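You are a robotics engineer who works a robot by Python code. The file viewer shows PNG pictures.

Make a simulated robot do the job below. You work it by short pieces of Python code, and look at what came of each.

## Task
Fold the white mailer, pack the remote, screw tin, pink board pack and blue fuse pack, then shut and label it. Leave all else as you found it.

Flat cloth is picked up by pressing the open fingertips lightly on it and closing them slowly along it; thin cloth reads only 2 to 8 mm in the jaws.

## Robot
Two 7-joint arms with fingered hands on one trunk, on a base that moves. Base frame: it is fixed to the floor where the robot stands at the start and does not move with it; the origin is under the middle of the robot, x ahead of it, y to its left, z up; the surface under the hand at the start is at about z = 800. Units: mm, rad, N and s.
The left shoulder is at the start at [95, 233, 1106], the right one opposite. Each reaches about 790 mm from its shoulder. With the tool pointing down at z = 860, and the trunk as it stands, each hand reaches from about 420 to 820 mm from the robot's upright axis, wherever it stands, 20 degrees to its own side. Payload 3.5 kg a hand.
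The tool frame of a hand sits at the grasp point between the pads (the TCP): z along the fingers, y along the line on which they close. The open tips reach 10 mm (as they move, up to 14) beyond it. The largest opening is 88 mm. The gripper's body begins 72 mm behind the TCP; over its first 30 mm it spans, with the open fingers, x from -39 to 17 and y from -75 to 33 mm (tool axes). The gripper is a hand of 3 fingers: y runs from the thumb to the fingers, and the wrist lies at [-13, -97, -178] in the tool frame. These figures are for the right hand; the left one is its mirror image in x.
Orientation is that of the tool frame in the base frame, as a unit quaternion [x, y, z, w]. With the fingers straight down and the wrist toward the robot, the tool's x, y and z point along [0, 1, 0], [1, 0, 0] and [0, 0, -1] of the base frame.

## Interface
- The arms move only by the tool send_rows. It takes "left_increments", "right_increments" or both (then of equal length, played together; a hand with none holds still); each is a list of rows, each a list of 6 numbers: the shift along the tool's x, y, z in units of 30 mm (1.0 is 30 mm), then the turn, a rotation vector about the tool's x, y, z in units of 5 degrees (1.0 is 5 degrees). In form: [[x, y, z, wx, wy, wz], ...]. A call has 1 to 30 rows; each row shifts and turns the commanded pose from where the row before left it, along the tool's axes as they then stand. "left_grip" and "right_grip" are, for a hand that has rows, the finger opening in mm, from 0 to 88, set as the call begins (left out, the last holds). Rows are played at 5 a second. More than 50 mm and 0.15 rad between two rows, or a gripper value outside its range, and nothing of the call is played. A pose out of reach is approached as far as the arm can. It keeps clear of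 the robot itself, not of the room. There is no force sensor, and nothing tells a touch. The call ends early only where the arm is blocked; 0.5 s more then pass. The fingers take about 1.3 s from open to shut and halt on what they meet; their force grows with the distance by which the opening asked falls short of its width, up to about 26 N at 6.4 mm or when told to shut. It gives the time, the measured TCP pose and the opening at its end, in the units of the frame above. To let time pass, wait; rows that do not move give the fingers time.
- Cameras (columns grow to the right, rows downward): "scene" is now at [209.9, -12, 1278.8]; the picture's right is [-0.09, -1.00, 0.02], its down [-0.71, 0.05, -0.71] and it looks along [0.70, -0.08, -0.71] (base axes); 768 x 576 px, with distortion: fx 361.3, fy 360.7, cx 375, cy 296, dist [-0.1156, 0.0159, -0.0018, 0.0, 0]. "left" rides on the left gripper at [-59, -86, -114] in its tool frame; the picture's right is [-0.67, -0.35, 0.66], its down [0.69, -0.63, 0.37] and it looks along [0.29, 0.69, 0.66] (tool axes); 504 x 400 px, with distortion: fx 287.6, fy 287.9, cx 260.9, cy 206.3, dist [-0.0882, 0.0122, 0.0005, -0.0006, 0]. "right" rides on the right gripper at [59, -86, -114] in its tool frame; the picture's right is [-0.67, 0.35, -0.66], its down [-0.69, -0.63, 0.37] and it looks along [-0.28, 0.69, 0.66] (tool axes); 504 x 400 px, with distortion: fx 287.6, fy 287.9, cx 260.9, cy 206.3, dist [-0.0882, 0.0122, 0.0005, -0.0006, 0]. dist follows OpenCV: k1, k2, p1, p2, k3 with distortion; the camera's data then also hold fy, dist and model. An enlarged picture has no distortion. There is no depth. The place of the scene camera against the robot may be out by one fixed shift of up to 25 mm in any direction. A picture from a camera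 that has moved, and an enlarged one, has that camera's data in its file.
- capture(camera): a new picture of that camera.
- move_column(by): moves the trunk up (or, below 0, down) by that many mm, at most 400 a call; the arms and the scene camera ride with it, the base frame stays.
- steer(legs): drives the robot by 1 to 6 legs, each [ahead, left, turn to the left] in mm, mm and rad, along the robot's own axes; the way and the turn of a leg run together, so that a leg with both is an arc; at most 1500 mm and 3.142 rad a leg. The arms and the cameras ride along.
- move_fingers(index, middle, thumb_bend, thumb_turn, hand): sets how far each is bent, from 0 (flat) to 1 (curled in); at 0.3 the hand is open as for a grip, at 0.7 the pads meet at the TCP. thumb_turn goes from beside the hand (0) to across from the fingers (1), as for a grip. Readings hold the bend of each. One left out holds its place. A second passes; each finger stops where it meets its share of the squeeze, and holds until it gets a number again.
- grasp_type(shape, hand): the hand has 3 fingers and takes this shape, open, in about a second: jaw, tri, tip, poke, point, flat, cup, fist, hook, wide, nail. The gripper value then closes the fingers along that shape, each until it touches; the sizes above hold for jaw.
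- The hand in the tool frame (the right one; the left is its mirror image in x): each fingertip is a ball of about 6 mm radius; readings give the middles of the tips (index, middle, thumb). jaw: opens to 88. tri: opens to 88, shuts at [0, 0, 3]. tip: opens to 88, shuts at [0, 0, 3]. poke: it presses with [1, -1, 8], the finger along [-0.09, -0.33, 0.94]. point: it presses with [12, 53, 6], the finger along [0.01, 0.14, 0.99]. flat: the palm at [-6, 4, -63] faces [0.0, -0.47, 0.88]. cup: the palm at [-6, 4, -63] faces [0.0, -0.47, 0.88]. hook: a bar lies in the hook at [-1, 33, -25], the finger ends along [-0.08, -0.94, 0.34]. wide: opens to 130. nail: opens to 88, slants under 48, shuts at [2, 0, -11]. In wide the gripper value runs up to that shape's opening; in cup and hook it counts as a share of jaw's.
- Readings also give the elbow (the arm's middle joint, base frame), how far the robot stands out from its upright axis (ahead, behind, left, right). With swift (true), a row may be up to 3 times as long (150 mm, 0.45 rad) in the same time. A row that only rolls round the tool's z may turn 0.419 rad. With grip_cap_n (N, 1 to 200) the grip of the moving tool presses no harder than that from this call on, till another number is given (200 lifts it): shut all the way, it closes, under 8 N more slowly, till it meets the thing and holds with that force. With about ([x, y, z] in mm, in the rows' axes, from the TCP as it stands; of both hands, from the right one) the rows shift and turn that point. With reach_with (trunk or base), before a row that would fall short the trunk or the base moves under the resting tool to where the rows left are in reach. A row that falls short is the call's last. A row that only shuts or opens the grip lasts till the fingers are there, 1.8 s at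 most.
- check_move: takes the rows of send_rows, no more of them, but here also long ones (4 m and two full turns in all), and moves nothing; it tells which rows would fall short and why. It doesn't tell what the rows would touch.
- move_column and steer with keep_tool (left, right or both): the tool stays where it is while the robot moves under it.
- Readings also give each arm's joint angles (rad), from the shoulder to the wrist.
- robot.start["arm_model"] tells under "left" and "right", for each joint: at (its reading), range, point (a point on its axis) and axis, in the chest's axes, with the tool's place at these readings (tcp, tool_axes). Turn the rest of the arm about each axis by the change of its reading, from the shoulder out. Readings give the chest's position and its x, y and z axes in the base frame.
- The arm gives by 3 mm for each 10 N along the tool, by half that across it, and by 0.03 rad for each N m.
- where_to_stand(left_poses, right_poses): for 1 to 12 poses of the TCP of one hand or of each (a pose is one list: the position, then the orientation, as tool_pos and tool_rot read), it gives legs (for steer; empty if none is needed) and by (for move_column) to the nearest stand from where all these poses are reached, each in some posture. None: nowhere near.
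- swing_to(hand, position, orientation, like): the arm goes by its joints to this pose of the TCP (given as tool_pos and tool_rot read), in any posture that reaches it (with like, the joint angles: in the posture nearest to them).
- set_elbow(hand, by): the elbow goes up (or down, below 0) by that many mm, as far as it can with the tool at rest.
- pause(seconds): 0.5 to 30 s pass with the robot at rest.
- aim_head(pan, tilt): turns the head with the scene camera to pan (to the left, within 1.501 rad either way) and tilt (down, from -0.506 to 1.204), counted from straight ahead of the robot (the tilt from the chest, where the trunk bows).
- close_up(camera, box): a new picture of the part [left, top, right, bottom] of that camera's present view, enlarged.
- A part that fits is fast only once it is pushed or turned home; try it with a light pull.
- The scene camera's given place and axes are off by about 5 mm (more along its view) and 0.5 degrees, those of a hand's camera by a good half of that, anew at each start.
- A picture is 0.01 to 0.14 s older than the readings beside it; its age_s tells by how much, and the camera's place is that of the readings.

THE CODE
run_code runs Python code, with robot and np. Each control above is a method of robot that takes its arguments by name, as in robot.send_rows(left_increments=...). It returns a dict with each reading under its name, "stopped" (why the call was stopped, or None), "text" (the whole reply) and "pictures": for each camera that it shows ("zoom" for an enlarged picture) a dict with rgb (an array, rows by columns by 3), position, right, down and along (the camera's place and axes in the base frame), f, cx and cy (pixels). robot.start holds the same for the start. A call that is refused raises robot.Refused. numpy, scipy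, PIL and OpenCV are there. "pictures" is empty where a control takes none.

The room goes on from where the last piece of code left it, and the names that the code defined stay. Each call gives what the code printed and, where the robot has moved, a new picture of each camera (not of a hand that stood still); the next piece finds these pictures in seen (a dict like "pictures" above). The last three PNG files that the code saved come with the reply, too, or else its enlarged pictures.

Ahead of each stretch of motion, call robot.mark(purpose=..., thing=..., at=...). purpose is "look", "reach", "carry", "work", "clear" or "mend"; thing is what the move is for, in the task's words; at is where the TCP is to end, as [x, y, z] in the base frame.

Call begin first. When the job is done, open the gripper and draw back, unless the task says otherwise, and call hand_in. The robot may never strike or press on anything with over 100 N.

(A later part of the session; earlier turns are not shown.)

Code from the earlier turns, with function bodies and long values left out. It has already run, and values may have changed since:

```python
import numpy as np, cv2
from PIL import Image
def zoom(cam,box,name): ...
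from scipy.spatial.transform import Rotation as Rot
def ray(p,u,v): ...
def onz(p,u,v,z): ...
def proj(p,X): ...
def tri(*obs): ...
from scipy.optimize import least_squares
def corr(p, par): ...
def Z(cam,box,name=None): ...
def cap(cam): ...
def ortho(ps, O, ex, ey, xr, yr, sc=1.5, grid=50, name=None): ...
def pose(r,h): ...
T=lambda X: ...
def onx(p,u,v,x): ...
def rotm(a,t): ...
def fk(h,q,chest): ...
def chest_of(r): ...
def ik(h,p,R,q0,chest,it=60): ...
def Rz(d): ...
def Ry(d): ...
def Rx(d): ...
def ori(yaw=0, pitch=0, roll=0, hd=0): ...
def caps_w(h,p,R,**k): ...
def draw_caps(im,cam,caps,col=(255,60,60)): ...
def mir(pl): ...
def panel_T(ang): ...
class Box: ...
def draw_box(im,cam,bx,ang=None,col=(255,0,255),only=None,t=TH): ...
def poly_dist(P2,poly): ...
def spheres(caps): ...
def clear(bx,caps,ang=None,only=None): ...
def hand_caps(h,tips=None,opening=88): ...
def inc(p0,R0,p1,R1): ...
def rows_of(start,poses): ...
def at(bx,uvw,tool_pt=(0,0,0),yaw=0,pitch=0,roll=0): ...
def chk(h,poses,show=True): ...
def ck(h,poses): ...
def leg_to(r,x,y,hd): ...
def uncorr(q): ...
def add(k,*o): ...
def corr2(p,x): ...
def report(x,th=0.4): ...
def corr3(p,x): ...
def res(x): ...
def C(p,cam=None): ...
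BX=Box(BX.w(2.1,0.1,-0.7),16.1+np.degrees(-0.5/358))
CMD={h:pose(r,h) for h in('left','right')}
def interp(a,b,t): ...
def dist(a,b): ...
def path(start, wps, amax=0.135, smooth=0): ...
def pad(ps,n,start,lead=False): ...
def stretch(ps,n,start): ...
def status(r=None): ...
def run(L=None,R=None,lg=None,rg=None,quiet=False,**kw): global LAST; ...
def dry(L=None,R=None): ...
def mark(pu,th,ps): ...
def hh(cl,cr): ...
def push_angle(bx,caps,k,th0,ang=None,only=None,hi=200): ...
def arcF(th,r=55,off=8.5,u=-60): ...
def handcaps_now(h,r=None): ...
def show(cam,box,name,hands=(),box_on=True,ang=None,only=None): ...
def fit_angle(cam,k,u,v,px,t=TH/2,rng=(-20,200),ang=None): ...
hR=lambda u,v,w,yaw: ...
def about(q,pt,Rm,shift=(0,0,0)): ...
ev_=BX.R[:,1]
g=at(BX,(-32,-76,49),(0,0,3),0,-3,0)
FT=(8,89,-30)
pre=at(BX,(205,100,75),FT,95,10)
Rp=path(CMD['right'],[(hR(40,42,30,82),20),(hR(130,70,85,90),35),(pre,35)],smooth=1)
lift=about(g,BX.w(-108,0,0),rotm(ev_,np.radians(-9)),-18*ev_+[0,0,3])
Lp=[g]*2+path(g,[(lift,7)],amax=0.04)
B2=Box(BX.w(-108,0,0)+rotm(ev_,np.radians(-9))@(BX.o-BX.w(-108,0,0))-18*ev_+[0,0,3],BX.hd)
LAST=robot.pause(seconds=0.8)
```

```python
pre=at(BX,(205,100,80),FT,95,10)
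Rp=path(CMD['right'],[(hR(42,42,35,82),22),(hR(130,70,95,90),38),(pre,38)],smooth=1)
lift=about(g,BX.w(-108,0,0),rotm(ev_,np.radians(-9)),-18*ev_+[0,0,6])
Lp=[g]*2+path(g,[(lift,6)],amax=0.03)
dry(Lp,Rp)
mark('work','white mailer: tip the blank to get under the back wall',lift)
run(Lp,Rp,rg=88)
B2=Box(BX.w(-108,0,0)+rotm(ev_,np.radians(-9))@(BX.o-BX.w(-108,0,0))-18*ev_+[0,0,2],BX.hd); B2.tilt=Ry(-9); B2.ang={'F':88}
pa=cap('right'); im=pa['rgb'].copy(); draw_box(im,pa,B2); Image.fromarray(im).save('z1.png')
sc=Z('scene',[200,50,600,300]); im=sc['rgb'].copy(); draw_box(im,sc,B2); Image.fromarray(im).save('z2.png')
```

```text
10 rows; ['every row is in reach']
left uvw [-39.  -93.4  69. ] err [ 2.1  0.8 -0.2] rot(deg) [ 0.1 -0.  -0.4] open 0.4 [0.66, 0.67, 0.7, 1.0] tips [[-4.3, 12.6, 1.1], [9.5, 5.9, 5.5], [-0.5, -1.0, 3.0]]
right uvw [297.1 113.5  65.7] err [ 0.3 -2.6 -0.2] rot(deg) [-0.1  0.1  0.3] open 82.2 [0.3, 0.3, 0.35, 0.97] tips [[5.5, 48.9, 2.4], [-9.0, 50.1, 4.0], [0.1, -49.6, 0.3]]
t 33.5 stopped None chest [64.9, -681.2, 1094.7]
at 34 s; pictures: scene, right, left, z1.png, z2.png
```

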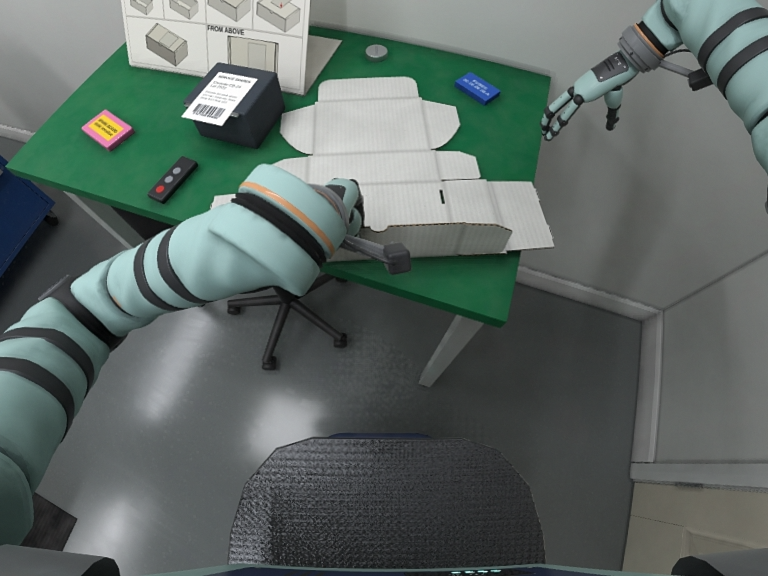

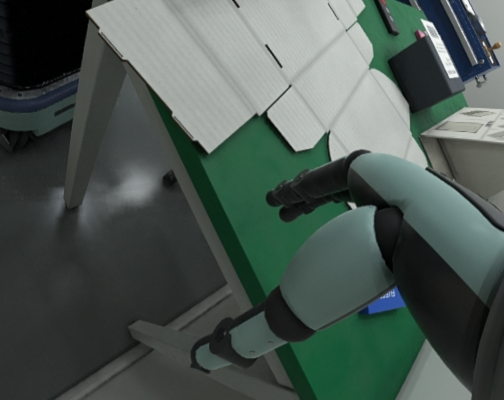

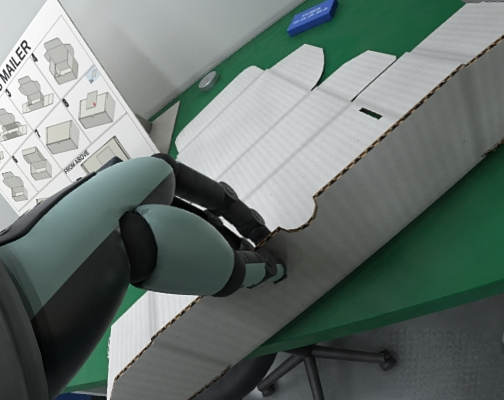

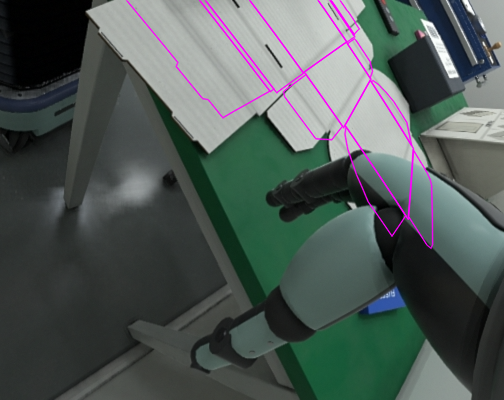

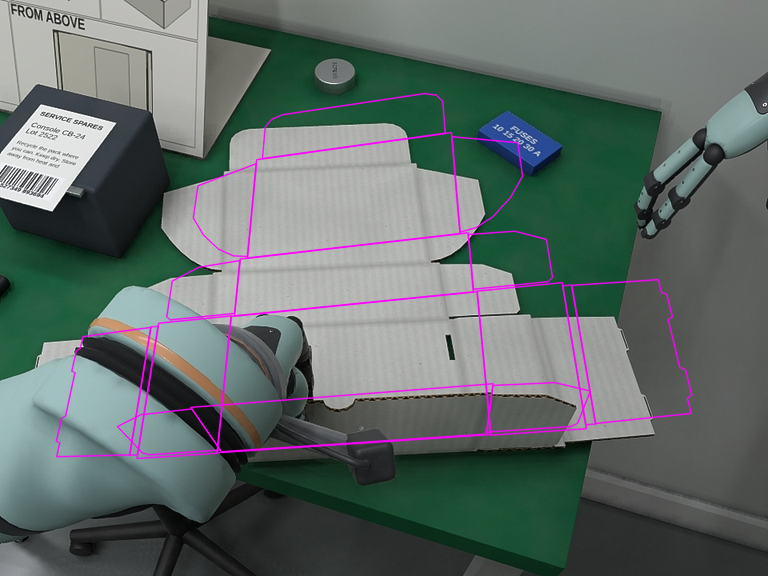

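```python
s1=Z('scene',[385,65,565,265],'z1.png'); r1=Z('right',[170,30,400,200],'z2.png'); s2=Z('scene',[255,60,415,190],'z3.png')
```

```text
at 34 s; pictures: z1.png, z2.png, z3.png
```

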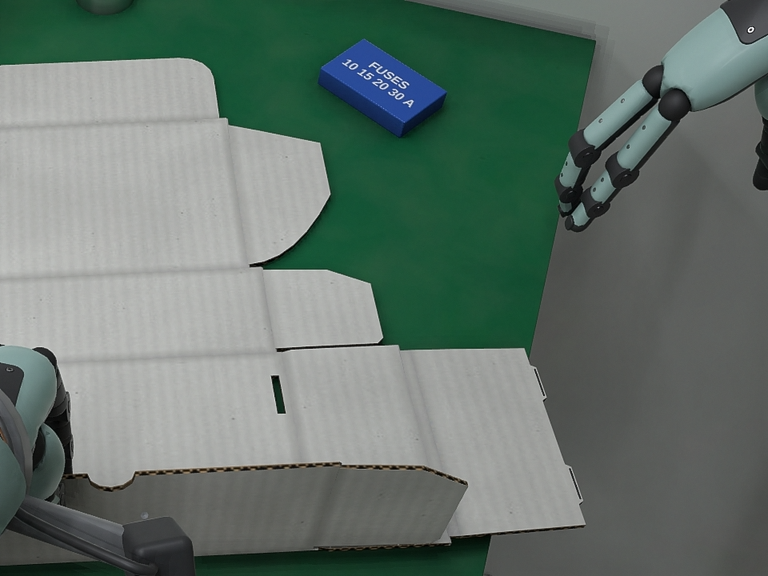

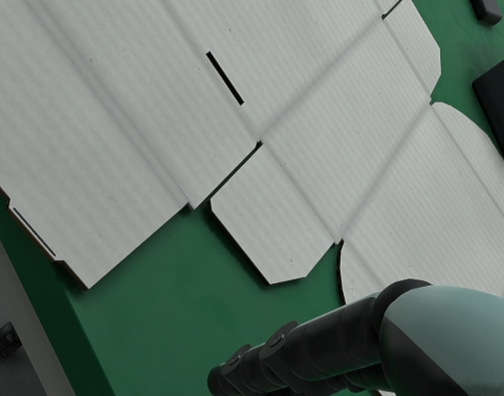

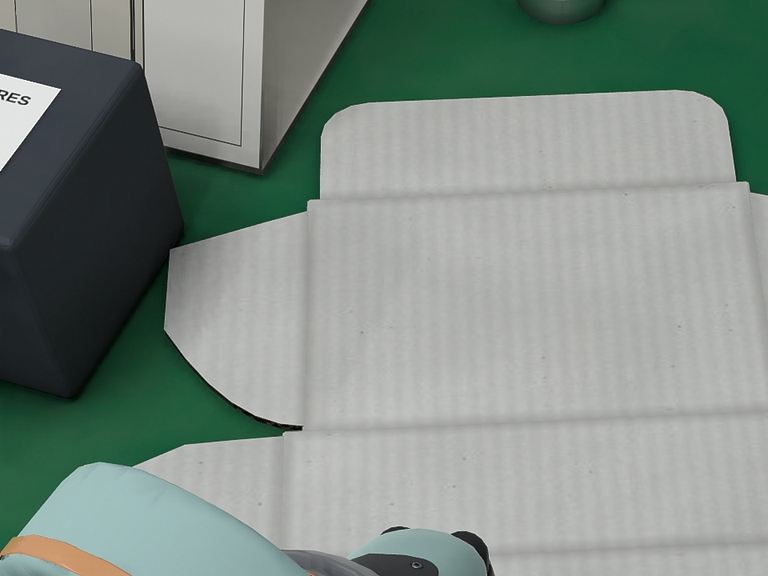

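```python
import copy
def fitbox(b0,obs,free=(),tilt=True,prior=10,verbose=True,z=True):
    # obs: (cam,panel,u,v,t,px,py)
    def mk(x):
        b=Box(b0.o+[x[0],x[1],x[2] if z else 0],b0.hd+x[3]); b.tilt=(Ry(x[4])@Rx(x[5])@b0.tilt) if tilt else np.eye(3)
        b.ang=dict(b0.ang)
        for i,k in enumerate(free): b.ang[k]=b0.ang.get(k,0)+x[6+i]
        return b
    def f(x):
        b=mk(x);Ts=panel_T(b.ang);r=[]
        for c,k,u,v,t,px,py in obs:
            X=b.w(Ts[k][0]@[u,v,t]+Ts[k][1]); r+=list((proj(c,X)[0]-[px,py])/c['f']*np.linalg.norm(X-c['position']))
        return np.r_[r,x[:6]/np.array([50,50,20,20,20,20]),x[6:]/prior]
    s=least_squares(f,np.zeros(6+len(free)),loss='soft_l1'); b=mk(s.x)
    if verbose:
        print('o',b.o,'rel',b0.b(b.o),'hd',round(b.hd,1),'tilt',np.degrees(Rot.from_matrix(b.tilt).as_rotvec()),{k:round(float(v),1) for k,v in b.ang.items()})
        print('res',np.linalg.norm(s.fun[:2*len(obs)].reshape(-1,2),axis=1))
    return b
o=[(s1,'base',102,51,3,275,376),(s1,'base',102,22.3,3,282,413),(s1,'oR',178.8,70.3,3,398.5,346),(s1,'iR',251.6,63.3,3,525,348),(s1,'iR',251.6,-63.3,3,585,525),
(s1,'eBR',145.3,134.3,3,328,270),(s1,'eBR',170.3,120.5,3,371,284),(s1,'dR',157.5,244.8,3,320,143),(s1,'lid',98,272,3,226,118.5),(s1,'B',105,138,3,262,268),
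(r1,'base',102,22.3,3,209,53),(r1,'base',102,51,3,241.5,104),(r1,'oR',178.8,70.3,3,194,208),(r1,'iR',251.6,63.3,3,90,288),(r1,'eBR',170.3,120.5,3,270,283),(r1,'eBR',145.3,134.3,3,305,277),(r1,'B',105,138,3,338,242),
(s2,'lid',-98,272,3,308,200),(s2,'lid',98,272,3,748,182),(s2,'dL',-157.5,244.8,3,170,250),(s2,'B',-105,138,3,283,432),(s2,'eBL',-145.3,134.3,3,187,445),(s1,'F',105,-138,1.5,341,464),(s1,'F',10,-138,1.5,135,473)]
B2=fitbox(B2,o,['F','B','lid','oR','eBR','dR','dL'])
for k,u,v in (('eBR',170,77),('eBR',170,120),('B',105,75),('B',105,138),('dR',158,200),('iR',251,63),('iR',251,-63),('base',108,-70),('base',-108,-70),('base',-108,70),('dL',-158,245),('lid',98,272)): print(k,u,v,BX.b(B2.pt(k,u,v,0)))
print('disp',BX.b(onz(s2,183,232,801)),BX.b(onz(s2,73,398,801)),'poster',BX.b(onz(s2,260,174,801)))
```

```text
o [ 504.9 -537.5  809.7] rel [-13.5  -8.3  -8.2] hd 19.6 tilt [-3.8 -0.2  0.6] {'F': 91.6, 'B': 1.4, 'lid': 2.6, 'oR': -0.2, 'eBR': 0.6, 'dR': -0.1, 'dL': 0.1}
res [1.1 0.6 1.4 1.2 1.  1.8 1.4 0.1 0.8 0.9 3.  1.6 1.8 2.1 1.5 1.3 2.9 0.4 0.  0.2 1.3 0.9 0.8 0.3]
eBR 170 77 [150.6  62.6   4.8]
eBR 170 120 [147.5 105.5   3. ]
B 105 75 [85.9 55.9  4.1]
B 105 138 [ 81.4 118.7   1.5]
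dR 158 200 [129.8 184.4   1.8]
iR 251 63 [232.4  54.4   4.7]
iR 251 -63 [241.4 -71.   13. ]
base 108 -70 [ 99.3 -88.2  13.5]
base -108 -70 [-116.1 -103.8   13. ]
base -108 70 [-126.2   35.6    3.8]
dL -158 245 [-188.6  206.5    1.4]
lid 98 272 [ 64.8 251.9   2.1]
disp [-185.4  223.1    0. ] [-219.4  124.9    0. ] poster [-154.9  260.7    0. ]
at 34 s; pictures: none, as the robot has not moved
```

```python
cur=CMD['left']; print(BX.b(cur[0]))
def adj(q,d=(0,0,0),yaw=0,pitch=0,roll=0,bx=None):
    bx=bx or BX; Rm=Rz(yaw)@rotm(-bx.R[:,0],np.radians(pitch))@rotm(bx.R[:,1],np.radians(roll))
    return (q[0]+bx.R@np.array(d,float),Rm@q[1])
for d,ya,pi,ro in (((0,4,50),-4,-15,-14),((0,4,50),-4,-8,-14),((8,4,50),-4,-8,-14),((8,4,50),-4,0,-14),((8,8,40),-4,-12,-14),((10,8,60),-4,-5,-20)):
    q=adj(cur,d,ya,pi,ro); print(d,pi,ro,BX.b(q[0]+q[1]@[13,-97,-178]),ck('left',[q])[:150])
```

```text
[-41.1 -94.2  69.2]
(0, 4, 50) -15 -14 [-130.2 -226.7  240.4] every row is in reach
(0, 4, 50) -8 -14 [-129.1 -210.9  256.8] every row is in reach
(8, 4, 50) -8 -14 [-121.1 -210.9  256.8] every row is in reach
(8, 4, 50) 0 -14 [-119.7 -190.5  273.1] every row is in reach
(8, 8, 40) -12 -14 [-121.8 -216.1  237.7] every row is in reach
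(10, 8, 60) -5 -20 [-134.2 -197.6  264.2] every row is in reach
at 34 s; pictures: scene
```

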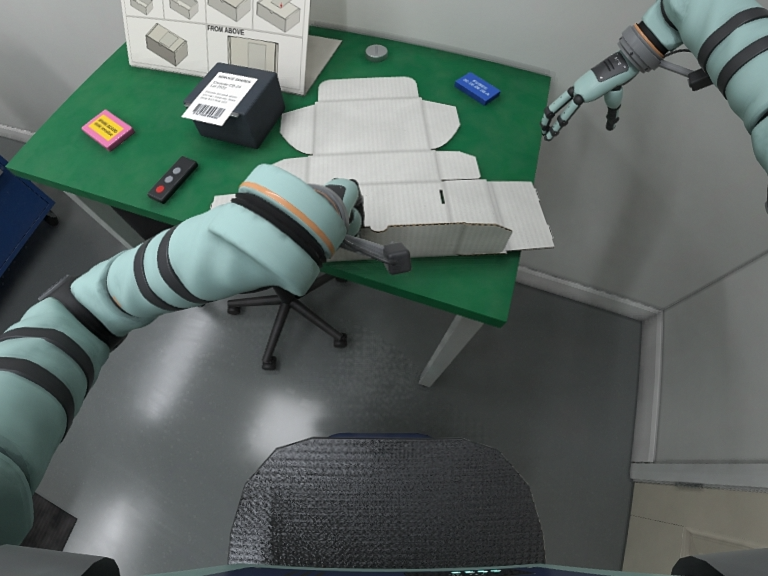

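```python
lift2=adj(cur,(6,0,48),-5,-15,-12)
Lp=path(cur,[(lift2,9)],amax=0.06); dry(Lp)
mark('work','white mailer: tip the blank to get under the back wall',lift2)
run(Lp)
s1=Z('scene',[385,45,565,265],'z1.png'); r1=Z('right',[150,10,400,200],'z2.png'); s2=Z('scene',[255,50,415,180],'z3.png')
```

```text
6 rows; ['every row is in reach']
left uvw [-33.1 -93.8 117.1] err [ 2.   0.3 -0.1] rot(deg) [0.3 0.3 0.1] open 0.4 [0.65, 0.69, 0.7, 1.0] tips [[-3.9, 14.4, 0.8], [10.2, 4.1, 4.9], [-1.5, 0.0, 1.7]]
right uvw [297.  113.4  65.7] err [ 0.2 -2.6 -0.2] rot(deg) [-0.2  0.1  0.1] open 82.2 [0.3, 0.3, 0.35, 0.97] tips [[5.5, 48.9, 2.4], [-9.0, 50.1, 4.0], [0.1, -49.6, 0.3]]
t 35.3 stopped None chest [64.6, -680.9, 1094.7]
at 35 s; pictures: scene, left, z1.png, z2.png, z3.png
```

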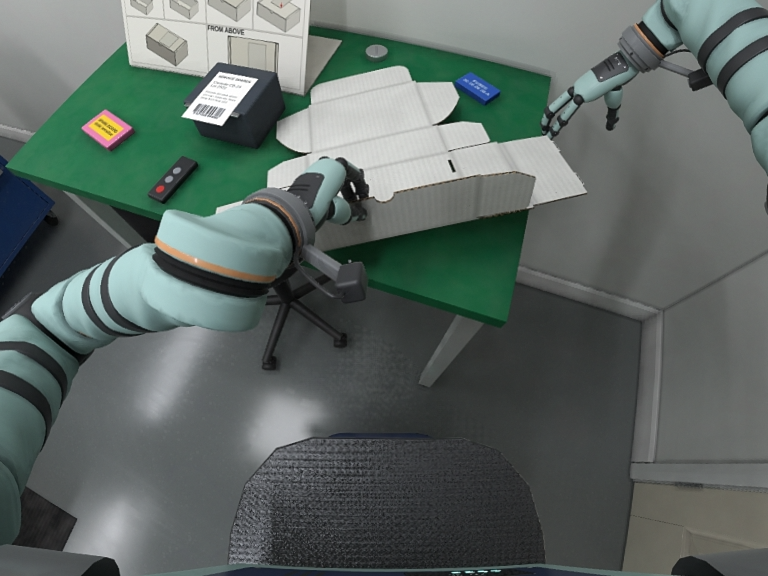

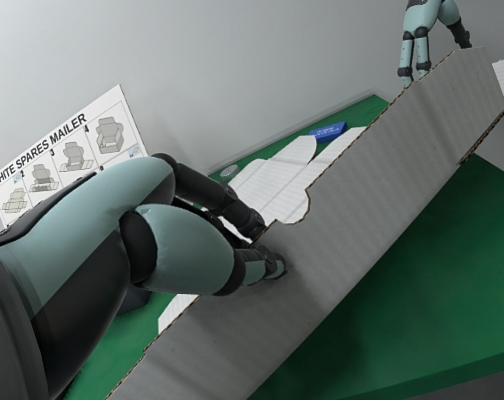

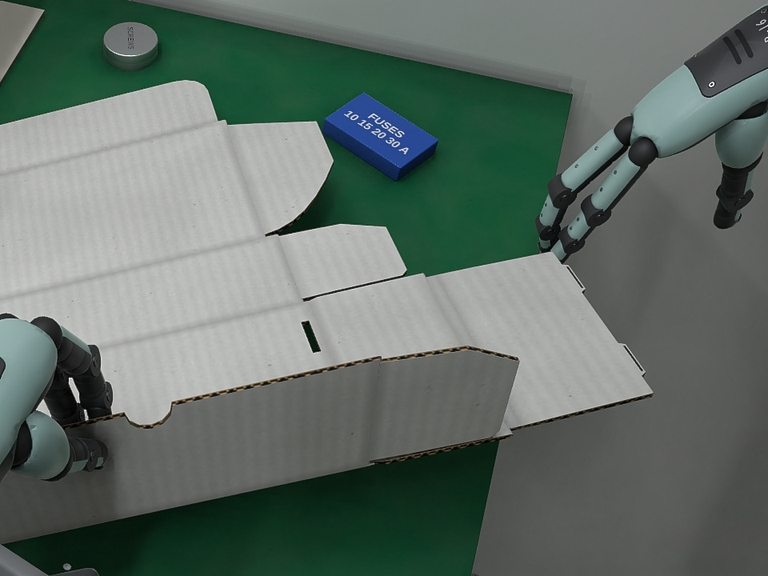

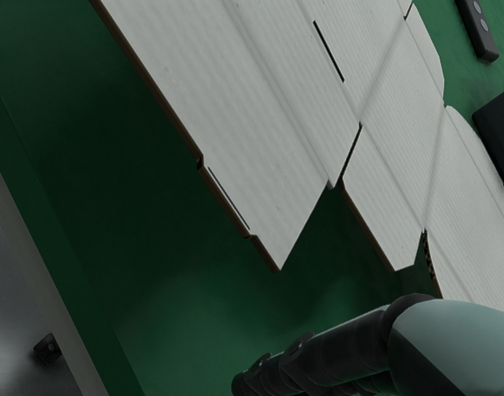

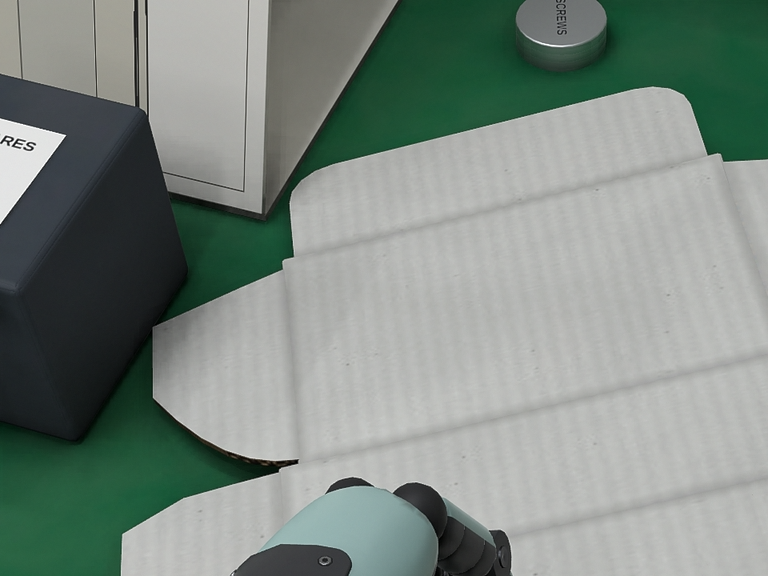

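```python
o=[(s1,'base',102,51,3,305.5,321.5),(s1,'base',102,22.3,3,316.5,352),(s1,'oR',178.8,70.3,3,423,274),(s1,'iR',251.6,63.3,3,553,253),(s1,'iR',251.6,-63.3,3,653,393),
(s1,'eBR',145.3,134.3,3,343,224),(s1,'eBR',170.3,120.5,3,386,226.5),(s1,'dR',157.5,244.8,3,317,122),(s1,'lid',98,272,3,225,121),(s1,'B',105,138,3,278,234),
(r1,'base',102,22.3,3,315,21),(r1,'base',102,51,3,343.5,81),(r1,'oR',178.8,70.3,3,335,186),(r1,'iR',251.6,63.3,3,281,269),(r1,'eBR',170.3,120.5,3,396,270),(r1,'eBR',145.3,134.3,3,414,265),(r1,'B',105,138,3,425,232),
(s2,'lid',-98,272,3,283,260),(s2,'lid',98,272,3,720,154),(s2,'dL',-157.5,244.8,3,153,327),(s2,'B',-105,138,3,279,468),(s2,'eBL',-145.3,134.3,3,184,498),(s2,'eBL',-170.3,120.5,3,122,534),(s1,'F',105,-138,1.5,380,358),(s1,'F',10,-138,1.5,174,404)]
B2.o=B2.o+[0,0,35]; B2.tilt=Ry(-8)@Rx(-8)
B2=fitbox(B2,o,['F','B','lid','oR','eBR','dR','dL'],prior=20)
for k,u,v in (('eBR',170,77),('eBR',170,120),('B',105,75),('B',105,138),('dR',158,200),('iR',251,63),('iR',251,-63),('base',108,-70),('base',-108,-70),('base',-108,70),('dL',-158,245),('lid',98,272),('lid',-98,272),('iL',-251,63)): print(k,u,v,BX.b(B2.pt(k,u,v,0)))
print('disp',BX.b(onz(s2,187,272,801)),BX.b(onz(s2,78,441,801)))
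mark('reach','white mailer: back wall',CMD['right'])
LAST=robot.move_fingers(index=0.0,middle=0.0,thumb_bend=0.0,thumb_turn=1.0,hand='right'); status()
show('scene',[520,0,768,186],'z1.png',['right'],False);
```

```text
o [ 507.6 -547.8  856.7] rel [12.1 -2.4 10.2] hd 25.7 tilt [-10.4  -8.   -0.4] {'F': 89.2, 'B': 1.6, 'lid': 2.7, 'oR': -0.4, 'eBR': 0.5, 'dR': -0.3, 'dL': 1.6}
res [1.3 1.3 1.8 1.7 0.5 2.4 1.1 0.6 0.7 0.8 2.8 1.8 2.6 2.6 2.  2.  3.4 0.6 0.1 0.3 1.4 0.9 0.8 0.1 0.9]
eBR 170 77 [151.5  77.8  66.4]
eBR 170 120 [145.  119.8  60. ]
B 105 75 [88.5 64.6 57.1]
B 105 138 [ 79.  126.1  47.6]
dR 158 200 [120.8 196.2  48.3]
iR 251 63 [232.8  77.9  78.5]
iR 251 -63 [251.3 -44.7 101. ]
base 108 -70 [112.7 -76.1  83.3]
base -108 -70 [ -97.9 -113.4   53.2]
base -108 70 [-118.4   22.8   28.2]
dL -158 245 [-194.8  185.9    1.5]
lid 98 272 [ 50.8 256.5  32.7]
lid -98 272 [-140.3  222.7    5.4]
iL -251 63 [-256.8   -8.7    9.5]
disp [-185.5  225.9    0. ] [-219.3  124.7    0. ]
left uvw [-33.  -93.9 116.9] err [ 2.1  0.3 -0.3] rot(deg) [0.3 0.3 0. ] open 0.4 [0.65, 0.69, 0.7, 1.0] tips [[-3.6, 13.9, 2.2], [10.2, 4.1, 4.9], [-1.0, 0.0, 2.8]]
right uvw [297.  113.5  65.6] err [ 0.2 -2.5 -0.3] rot(deg) [-0.2  0.1  0.1] open 117.3 [0.13, 0.0, 0.03, 0.94] tips [[9.5, 66.9, -6.9], [-8.6, 88.9, -16.0], [2.0, -64.4, -5.3]]
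t 36.6 stopped None chest [64.7, -681.0, 1094.7]
at 37 s; pictures: scene, right, z1.png
```

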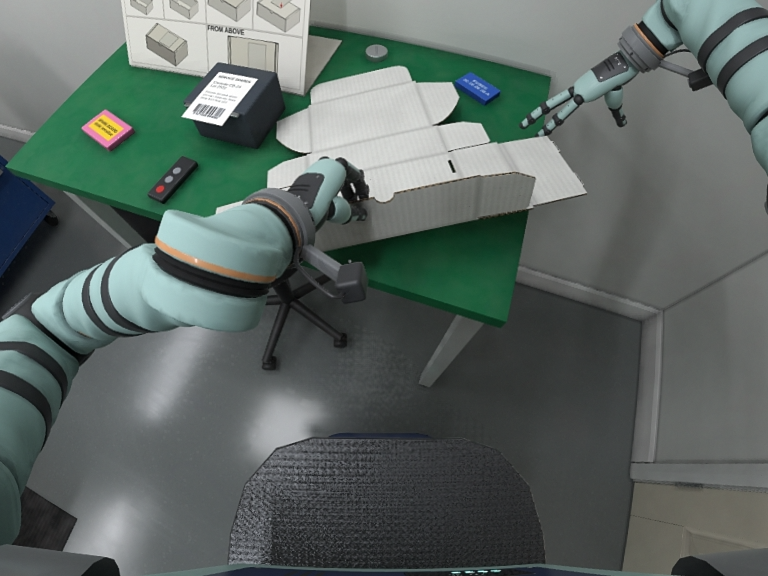

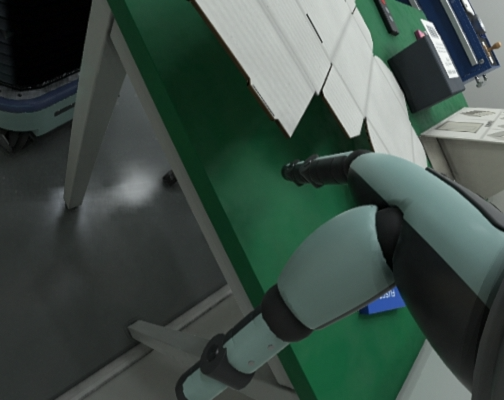

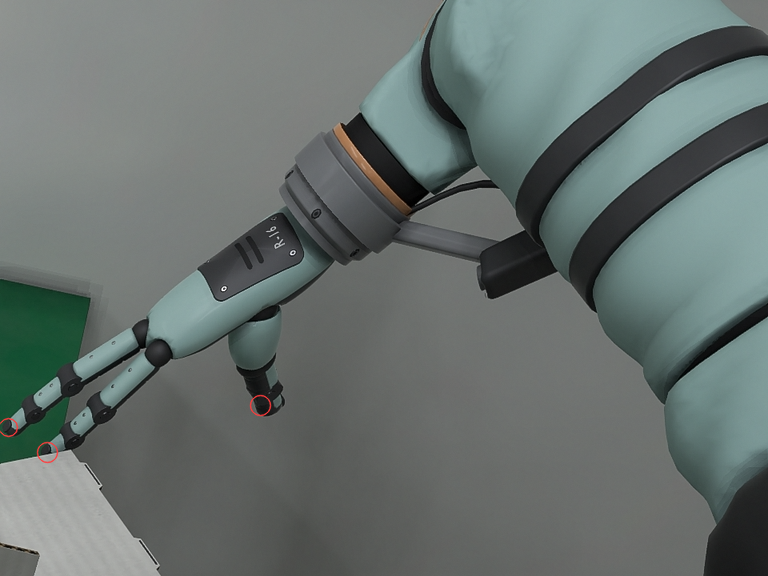

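```python
def hand_caps(h,tips=None,opening=88):
    if tips is None:
        a=opening/2+6; zz=3 if opening<=88 else 3-(opening-88)/42*10
        if opening<88: zz=3+3.0*(1-((opening-44)/44)**2)
        tips=np.array([[5,a,zz],[-9,a,zz],[0,-a,zz-1]],float)
    else:
        tips=np.array(tips,float).copy()
        if h=='left': tips[:,0]*=-1
    c=[]
    for nm,m,t in (('idx',np.array([3,28,-62.]),tips[0]),('mid',np.array([-14,29,-61.]),tips[1])):
        d=t-m;L=np.linalg.norm(d);n=np.array([0,d[2],-d[1]])/L;b=np.sqrt(max(75**2-L**2,0))/2*0.55
        k=m+d*0.5+n*b
        c+=[(nm,m,k,8.0),(nm,k,t+(k-t)*0.25,7.0),(nm+'tip',t,t,6.5)]
    cm=np.array([0,-20,-77.]);t=tips[2];d=t-cm;L=np.linalg.norm(d);n=np.array([0,-d[2],d[1]])/L
    b=max(np.sqrt(max(88**2-L**2,0))/2*0.6,6)
    m=cm+d*0.43+n*b; ip=cm+d*0.75+n*b
    c+=[('thenar',cm,cm+(m-cm)*0.55,16),('thumb',m,ip,9),('thumb',ip,t+(ip-t)*0.2,7.5),('thumbtip',t,t,6.5)]
    for x in (3,-13): c.append(('palm',np.array([x,18,-70.]),np.array([x-3,-35,-103.]),13))
    c+=[('wrist',np.array([-13,-72,-145.]),np.array([-13,-97,-178.]),42),('wrist',np.array([-13,-52,-118.]),np.array([-13,-60,-129.]),30),('cam',np.array([50,-84,-128.]),np.array([70,-94,-112.]),18),('cam',np.array([10,-75,-150.]),np.array([55,-92,-128.]),10)]
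    if h=='left': c=[(n,a*[-1,1,1],b*[-1,1,1],r) for n,a,b,r in c]
    return c
FLAT=[[13,88,-16],[-8.6,88.9,-16],[2,-65,-5.5]]; IT=np.array(FLAT[0],float)
Rp=path(CMD['right'],[(at(BX,(195,108,35),IT,90,6),18),(at(BX,(165,106,14),IT,87,3),14),(at(BX,(130,104,11),IT,86,2),14)],smooth=1)
down=at(BX,(-43,-88,58),(0,0,3),0,-3,-6)
Lp=[CMD['left']]*3+path(CMD['left'],[(down,9)],amax=0.06)
dry(Lp,Rp); print(len(Rp),len(Lp))
for q in Rp:
    cr=caps_w('right',*q,tips=FLAT); c=clear(B2,cr); k=min(c,key=c.get); print(BX.b(q[0]+q[1]@IT),k,c[k],'thumb',BX.b(q[0]+q[1]@FLAT[2]))
S2=cap('scene'); TE=[BX.b(onz(S2,u,v,801)) for u,v in ((551,76),(503,322),(9,162))]; print(TE)
```

```text
10 rows; ['every row is in reach']
8 10
[202.8 100.7  52.9] iR (20.5, 'idx') thumb [355.  119.3  64.6]
[196.2 105.2  40.6] iR (26.1, 'idx') thumb [349.2 118.6  48. ]
[187.9 107.   30.9] iR (28.9, 'idx') thumb [341.3 116.5  34.8]
[178.3 106.9  23.3] iR (25.3, 'palm') thumb [331.9 113.4  24.4]
[167.8 106.2  17.3] iR (22.1, 'palm') thumb [321.5 110.3  16. ]
[156.  105.5  13.7] iR (20.2, 'palm') thumb [309.7 107.9  10.7]
[143.1 104.8  12.1] iR (18.6, 'palm') thumb [296.8 106.    8. ]
[130. 104.  11.] iR (15.7, 'thenar') thumb [283.7 104.3   5.8]
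[array([334.8, 346.6,   0. ]), array([ 157.2, -181.1,    0. ]), array([-731. ,  124.1,    0. ])]
at 37 s; pictures: scene
```

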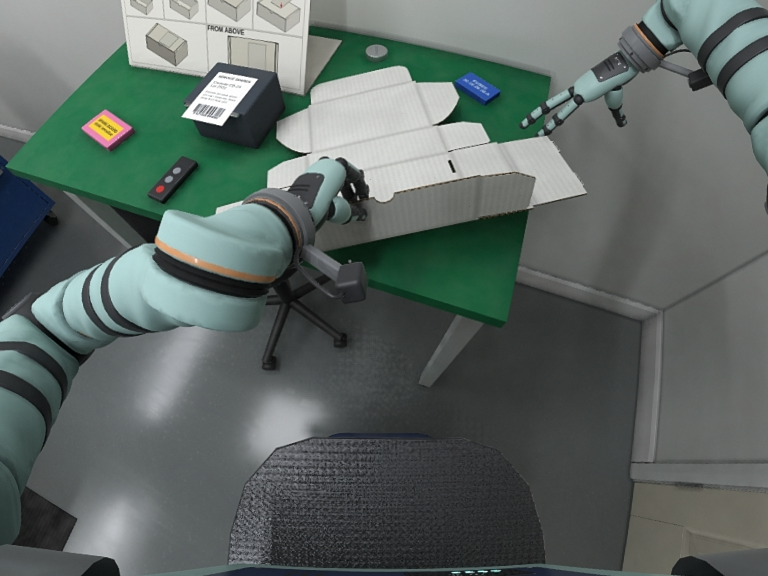

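```python
mark('reach','white mailer: fingers under the back wall',Rp[-1])
run(Lp,Rp)
s1=Z('scene',[385,45,565,265],'z1.png'); r1=Z('right',[130,0,400,215],'z2.png'); s2=Z('scene',[255,60,415,190],'z3.png')
```

```text
left uvw [-40.1 -88.9  61.8] err [ 3.2 -0.8  0.8] rot(deg) [-0.2 -0.2 -0.5] open 0.4 [0.65, 0.67, 0.7, 1.0] tips [[-4.1, 13.7, 1.2], [9.9, 7.2, 5.7], [0.2, 0.1, 1.7]]
right uvw [220.  109.2  -2.8] err [ 0.8 -1.6 -0.9] rot(deg) [-0.1 -0.1  0.2] open 131.2 [0.0, 0.0, 0.03, 0.94] tips [[10.4, 80.1, -20.1], [-8.6, 88.9, -16.0], [2.0, -64.4, -5.3]]
t 39.1 stopped None chest [63.2, -680.6, 1095.6]
at 39 s; pictures: scene, right, left, z1.png, z2.png, z3.png
```

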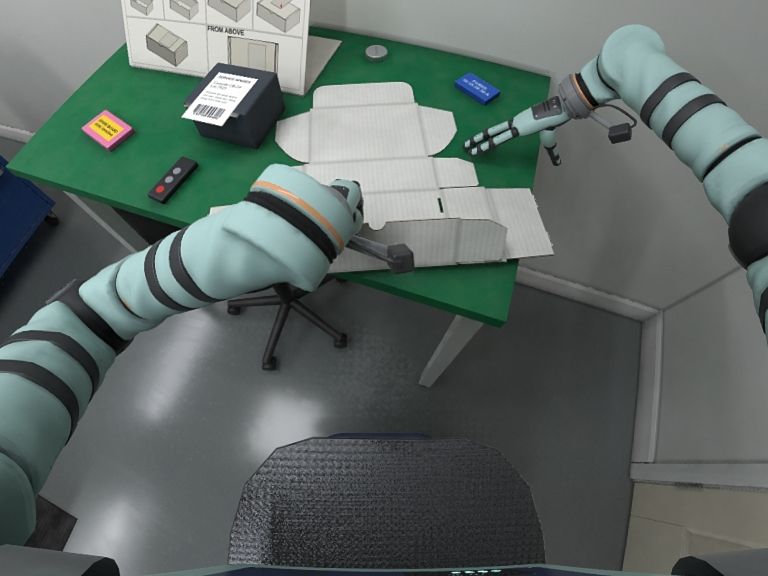

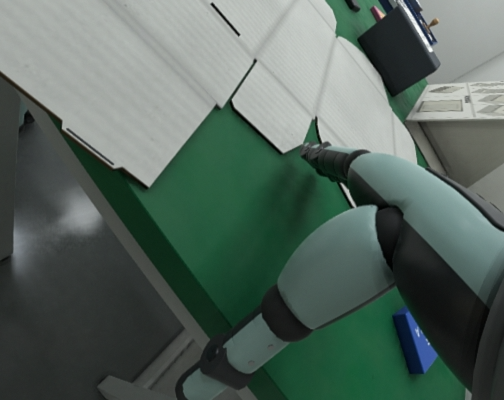

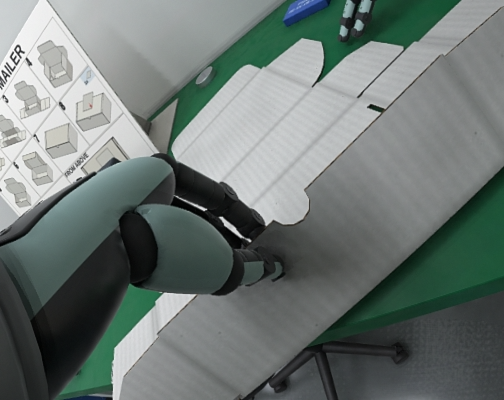

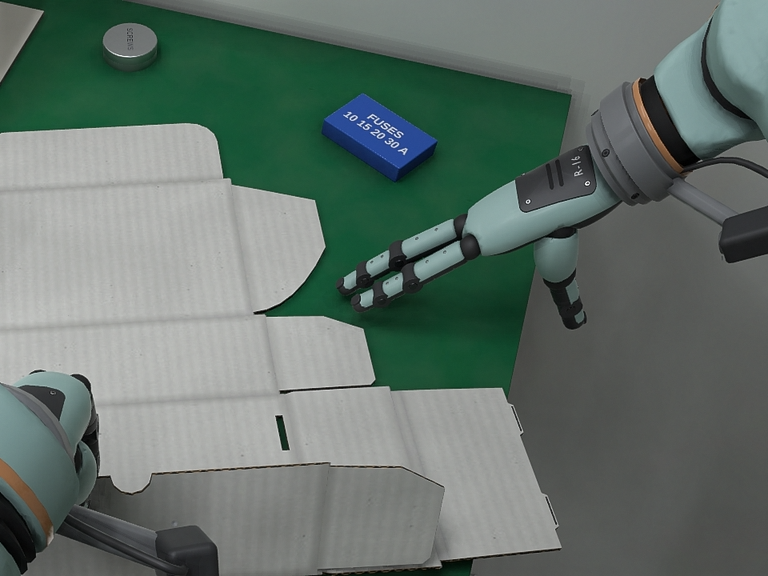

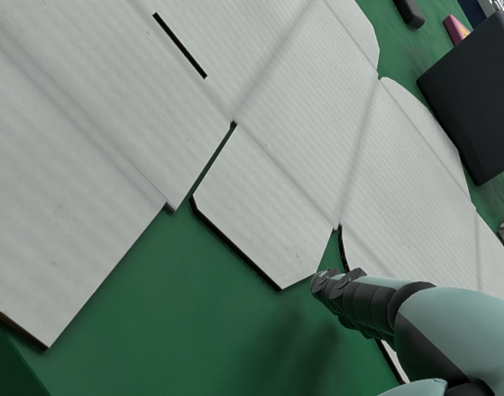

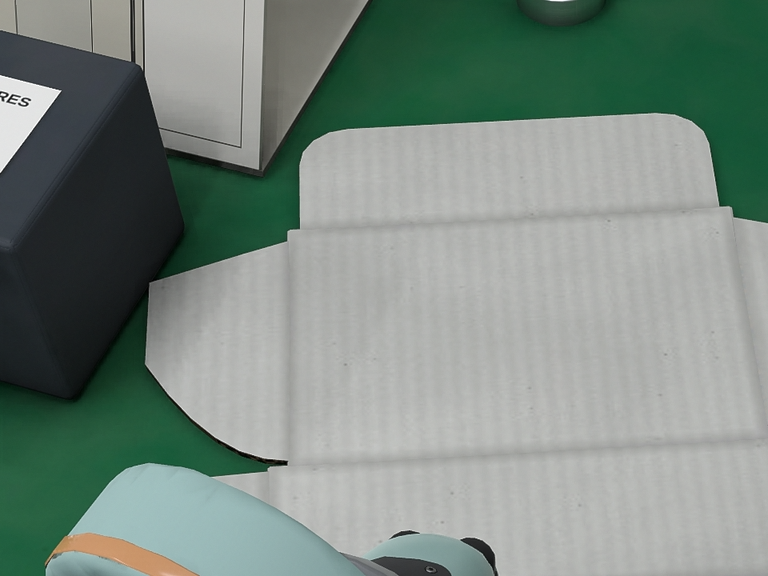

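```python
o=[(s1,'base',102,51,3,279.5,415.5),(s1,'base',102,22.3,3,286,450),(s1,'oR',178.8,70.3,3,388.5,387),(s1,'iR',251.6,63.3,3,502,388),(s1,'iR',251.6,-63.3,3,562,548),
(s1,'eBR',145.3,134.3,3,323,317),(s1,'eBR',170.3,120.5,3,363,329),(s1,'dR',157.5,244.8,3,315,201),(s1,'lid',98,272,3,229,178.5),(s1,'B',105,138,3,264,315),
(r1,'base',102,22.3,3,155,13),(r1,'base',102,51,3,206,77),(r1,'oR',178.8,70.3,3,175,208),(r1,'iR',251.6,63.3,3,49,346),(r1,'eBR',170.3,120.5,3,283,288),(r1,'B',105,138,3,337,229),
(s2,'lid',-98,272,3,288,230),(s2,'lid',98,272,3,731,207),(s2,'dL',-157.5,244.8,3,149,283),(s2,'B',-105,138,3,268,466),(s1,'F',105,-138,1.5,329,462.5),(s1,'F',10,-138,1.5,152,475)]
B2=Box(BX.w(-12,-25,0),20); B2.ang={'F':100}
B2=fitbox(B2,o,['F','B','lid','oR','eBR'],prior=10)
def corners(b):
    for k,u,v in (('eBR',170,77),('eBR',170,120),('B',105,75),('B',105,138),('dR',158,200),('iR',251,63),('iR',251,-63),('base',108,-70),('base',-108,-70),('base',-108,70),('dL',-158,245),('iL',-251,63)): print(k,u,v,BX.b(b.pt(k,u,v,0)))
corners(B2)
p,R=pose(LAST,'right'); print([BX.b(p+R@t) for t in LAST['right_fingertips']], [B2.b(p+R@t) for t in LAST['right_fingertips']])
print('tri tip',[BX.b(tri((s1,*a),(cap('left'),*b))[0]) for a,b in (((359,303),(356,33)),((346,288),(344,38)))])
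```

```text
o [ 489.9 -540.   808. ] rel [ -4.3 -16.2   7. ] hd 21.3 tilt [-4.4  0.2  0. ] {'F': 115.1, 'B': 3.4, 'lid': 1.2, 'oR': -0.3, 'eBR': 0.1}
res [1.3 1.3 1.4 1.4 2.  1.5 0.8 0.7 1.  0.4 2.3 2.  1.9 1.9 2.5 3.1 0.3 0.2 0.4 1.3 0.6 0.3]
eBR 170 77 [146.9  50.8   0.9]
eBR 170 120 [143.   93.6   0.2]
B 105 75 [82.4 42.8  1.1]
B 105 138 [ 76.6 105.5   0. ]
dR 158 200 [123.6 172.2   0.1]
iR 251 63 [228.9  44.3   0.3]
iR 251 -63 [240.6 -80.8  10. ]
base 108 -70 [  98.8 -101.    11.9]
base -108 -70 [-116.2 -121.    12.8]
base -108 70 [-129.2   18.     2. ]
dL -158 245 [-195.2  187.7    1.5]
iL -251 63 [-270.9   -2.2    3.1]
[array([138.7, 104.3,  14.4]), array([131.4, 123.8,  10. ]), array([283.9, 102.9,   4.8])] [array([166.7, 129.9,  18.1]), array([161.2, 150.3,  15.2]), array([311.2, 115.8,   8. ])]
tri tip [array([138.3, 107.1,  13.8]), array([132.1, 125.3,   9.2])]
at 39 s; pictures: none, as the robot has not moved
```

```python
FLAT=[[10.4,80.1,-20.1],[-8.6,88.9,-16],[2,-64.4,-5.3]]; IT=np.array(FLAT[0],float)
lift3=(lift2[0]+BX.R@[-3,3,-15],lift2[1])
down=adj(lift3,(-5,0,-42),0,0,13)
print(BX.b(lift3[0]),BX.b(down[0]),ck('left',[lift3,down]))
q1=at(BX,(158,104,15),IT,90,3); q2=at(BX,(150,96,15),IT,93,2); q3=at(BX,(122,92,15),IT,94,2)
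print(ck('right',[q1,q2,q3]))
B3=Box([507.6,-547.8,856.7]+BX.R@[-3,3,-15],25.7); B3.tilt=Ry(-8)@Rx(-8); B3.ang={'F':89,'B':1.6,'lid':2.7}
for t in (0,0.33,0.66,1):
    b=Box(B2.o+(B3.o-B2.o)*t,B2.hd+(B3.hd-B2.hd)*t); b.tilt=Ry(-8*t)@Rx(-4.4-3.6*t)
    print(t,[min(clear(b,caps_w('right',*q,tips=FLAT)).items(),key=lambda x:x[1][0]) for q in (CMD['right'],q1,q2,q3)])
```

```text
[-38.1 -91.2 102.2] [-43.1 -91.2  60.2] every row is in reach
every row is in reach
0 [('eBR', (11.2, 'idxtip')), ('eBR', (16.6, 'idxtip')), ('eBR', (9.5, 'idxtip')), ('eBR', (5.8, 'midtip'))]
0.33 [('eBR', (-5.7, 'idxtip')), ('eBR', (8.5, 'idxtip')), ('eBR', (-0.4, 'idxtip')), ('eBR', (-6.5, 'idxtip'))]
0.66 [('eBR', (-2.4, 'idx')), ('eBR', (14.0, 'idx')), ('eBR', (7.0, 'idx')), ('eBR', (-7.0, 'idx'))]
1 [('eBR', (6.1, 'idx')), ('iR', (18.6, 'palm')), ('iR', (15.0, 'palm')), ('eBR', (-3.2, 'idx'))]
at 39 s; pictures: scene
```

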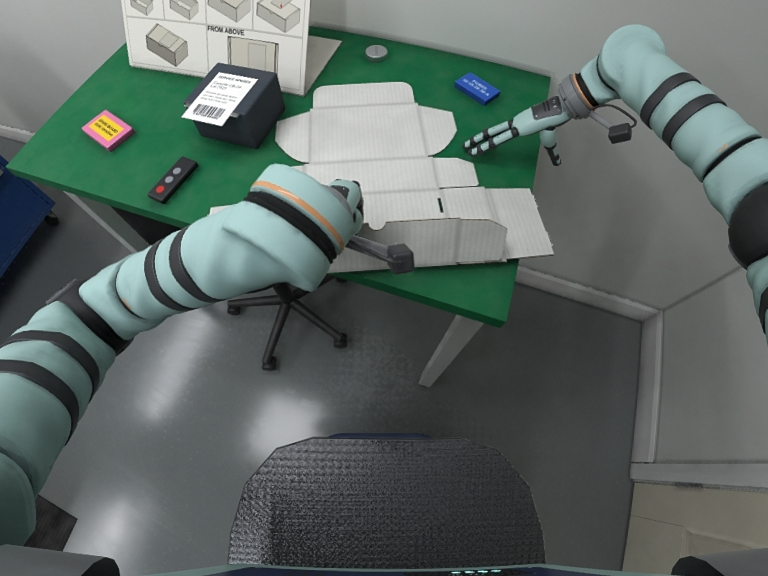

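```python
q1=at(BX,(166,101,15),IT,91,3); q3=at(BX,(127,92,14),IT,94,2)
Ra=path(CMD['right'],[(q1,14)]); Lp=[CMD['left']]+path(CMD['left'],[(lift3,9)],amax=0.08)
Rp=pad(Ra,len(Lp),None)+path(q1,[(q3,12)])
dry(Lp,Rp)
mark('mend','white mailer: fingers under the back wall',q3)
run(Lp,Rp)
s1=Z('scene',[385,45,565,265],'z1.png'); r1=Z('right',[130,0,400,215],'z2.png')
```

```text
10 rows; ['every row is in reach']
left uvw [-35.4 -90.7 103.6] err [2.7 0.5 1.4] rot(deg) [ 0.3  0.3 -0.3] open 0.4 [0.64, 0.69, 0.7, 1.0] tips [[-4.4, 13.4, 1.9], [9.6, 3.8, 6.0], [-1.0, 0.0, 1.8]]
right uvw [206.5 106.3  -4.1] err [-0.3 -1.7 -0.8] rot(deg) [-0.  -0.3 -0.2] open 132.5 [0.0, 0.0, 0.03, 0.94] tips [[10.5, 81.4, -21.2], [-8.6, 88.9, -16.0], [2.0, -64.4, -5.3]]
t 41.6 stopped None chest [63.9, -681.3, 1095.8]
at 42 s; pictures: scene, right, left, z1.png, z2.png
```

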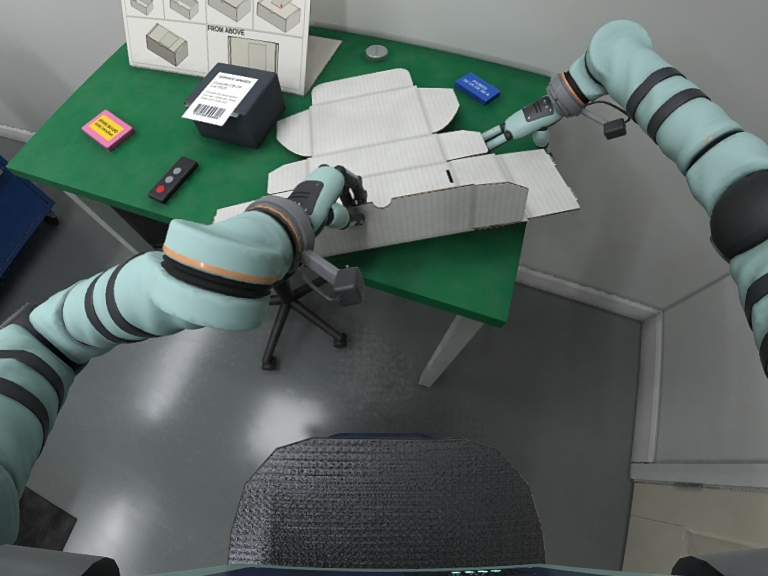

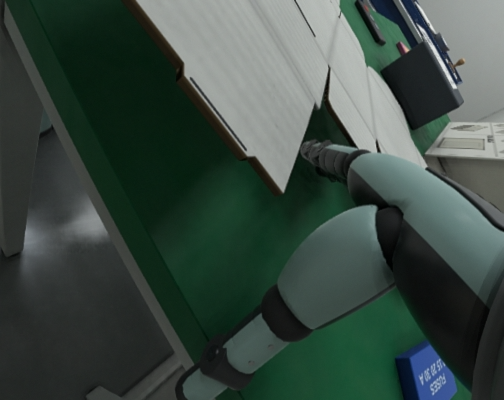

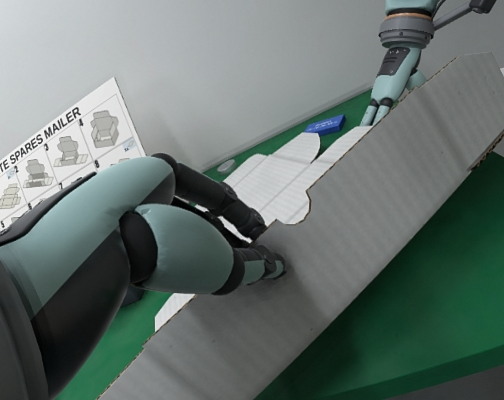

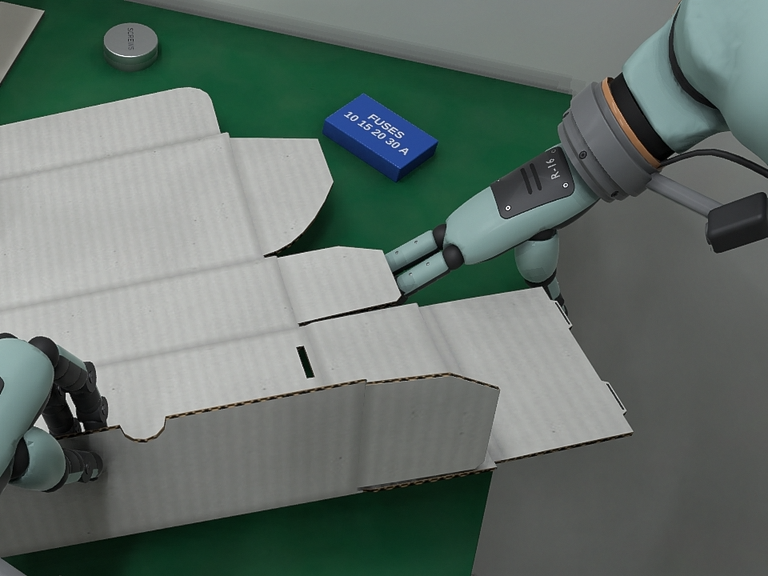

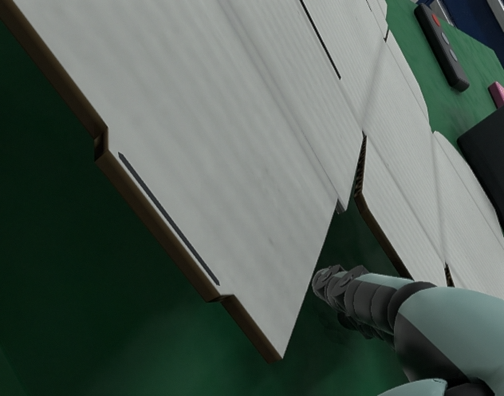

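```python
o=[(s1,'base',102,51,3,300,346.5),(s1,'base',102,22.3,3,311,377.5),(s1,'oR',178.8,70.3,3,417,303.5),(s1,'iR',251.6,63.3,3,542,287),(s1,'iR',251.6,-63.3,3,633,432),
(s1,'eBR',145.3,134.3,3,339,246),(s1,'eBR',170.3,120.5,3,382,250),(s1,'dR',157.5,244.8,3,318,139),(s1,'lid',98,272,3,227,133),(s1,'B',105,138,3,275,254),
(r1,'base',102,51,3,340,78),(r1,'oR',178.8,70.3,3,347,209),(r1,'iR',251.6,63.3,3,284,357),(r1,'B',105,138,3,445,266),(s1,'F',105,-138,1.5,365,381),(s1,'F',10,-138,1.5,166,418)]
B3=fitbox(B3,o,['F','B','lid','oR','eBR'],prior=10); corners(B3)
p,R=pose(LAST,'right'); print([B3.b(p+R@t) for t in LAST['right_fingertips']]); print(clear(B3,handcaps_now('right'),only=['eBR','iR','oR','dR']))
```

```text
o [ 505.1 -546.9  842. ] rel [ 0.6 -5.3 -0.5] hd 24.7 tilt [-9.3 -6.7 -0.4] {'F': 98.4, 'B': 3.7, 'lid': 1.7, 'oR': -0.0, 'eBR': 0.7}
res [0.9 0.7 1.5 1.4 1.3 1.1 0.4 0.2 1.  0.5 2.2 2.3 2.2 1.3 0.4 0.4]
eBR 170 77 [152.1  72.7  49.6]
eBR 170 120 [146.  115.1  45.4]
B 105 75 [88.6 60.8 41.4]
B 105 138 [ 79.7 122.9  35.3]
dR 158 200 [122.7 192.2  37.3]
iR 251 63 [233.6  71.1  59.9]
iR 251 -63 [250.3 -52.1  80.1]
base 108 -70 [110.9 -80.7  64.7]
base -108 -70 [-101.1 -113.6   39.7]
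base -108 70 [-119.7   23.3   17.2]
dL -158 245 [-193.9  188.5   -2.3]
iL -251 63 [-259.1   -5.3    1.7]
[array([142.2, 103.7, -27.6]), array([136. , 123.9, -29.2]), array([286.5, 103.7, -54.8])]
{'eBR': (-4.7, 'idx'), 'iR': (19.9, 'thenar'), 'oR': (22.7, 'idx'), 'dR': (38.6, 'mid')}
at 42 s; pictures: none, as the robot has not moved
```

```python
down=adj(lift3,(-4,3,-42),0,0,10)
Lp=path(CMD['left'],[(down,8)],amax=0.06); dry(Lp)
mark('carry','white mailer: set the blank down',down)
run(Lp)
s1=Z('scene',[385,45,565,275],'z1.png'); r1=Z('right',[130,0,400,215],'z2.png')
```

```text
6 rows; ['every row is in reach']
left uvw [-39.9 -89.5  60.9] err [ 2.1 -1.3  0.7] rot(deg) [-0.1 -0.2 -0.1] open 0.4 [0.64, 0.68, 0.7, 1.0] tips [[-4.4, 13.4, 1.9], [9.6, 3.8, 6.0], [-1.0, 0.0, 1.8]]
right uvw [207.7 106.6  -4.7] err [ 0.9 -1.4 -1.4] rot(deg) [-0.1 -0.3 -0.3] open 132.5 [0.0, 0.03, 0.02, 0.94] tips [[10.5, 81.4, -21.2], [-8.0, 86.0, -12.5], [2.0, -64.7, -6.2]]
t 43.4 stopped None chest [64.1, -682.8, 1094.5]
at 43 s; pictures: scene, left, z1.png, z2.png
```

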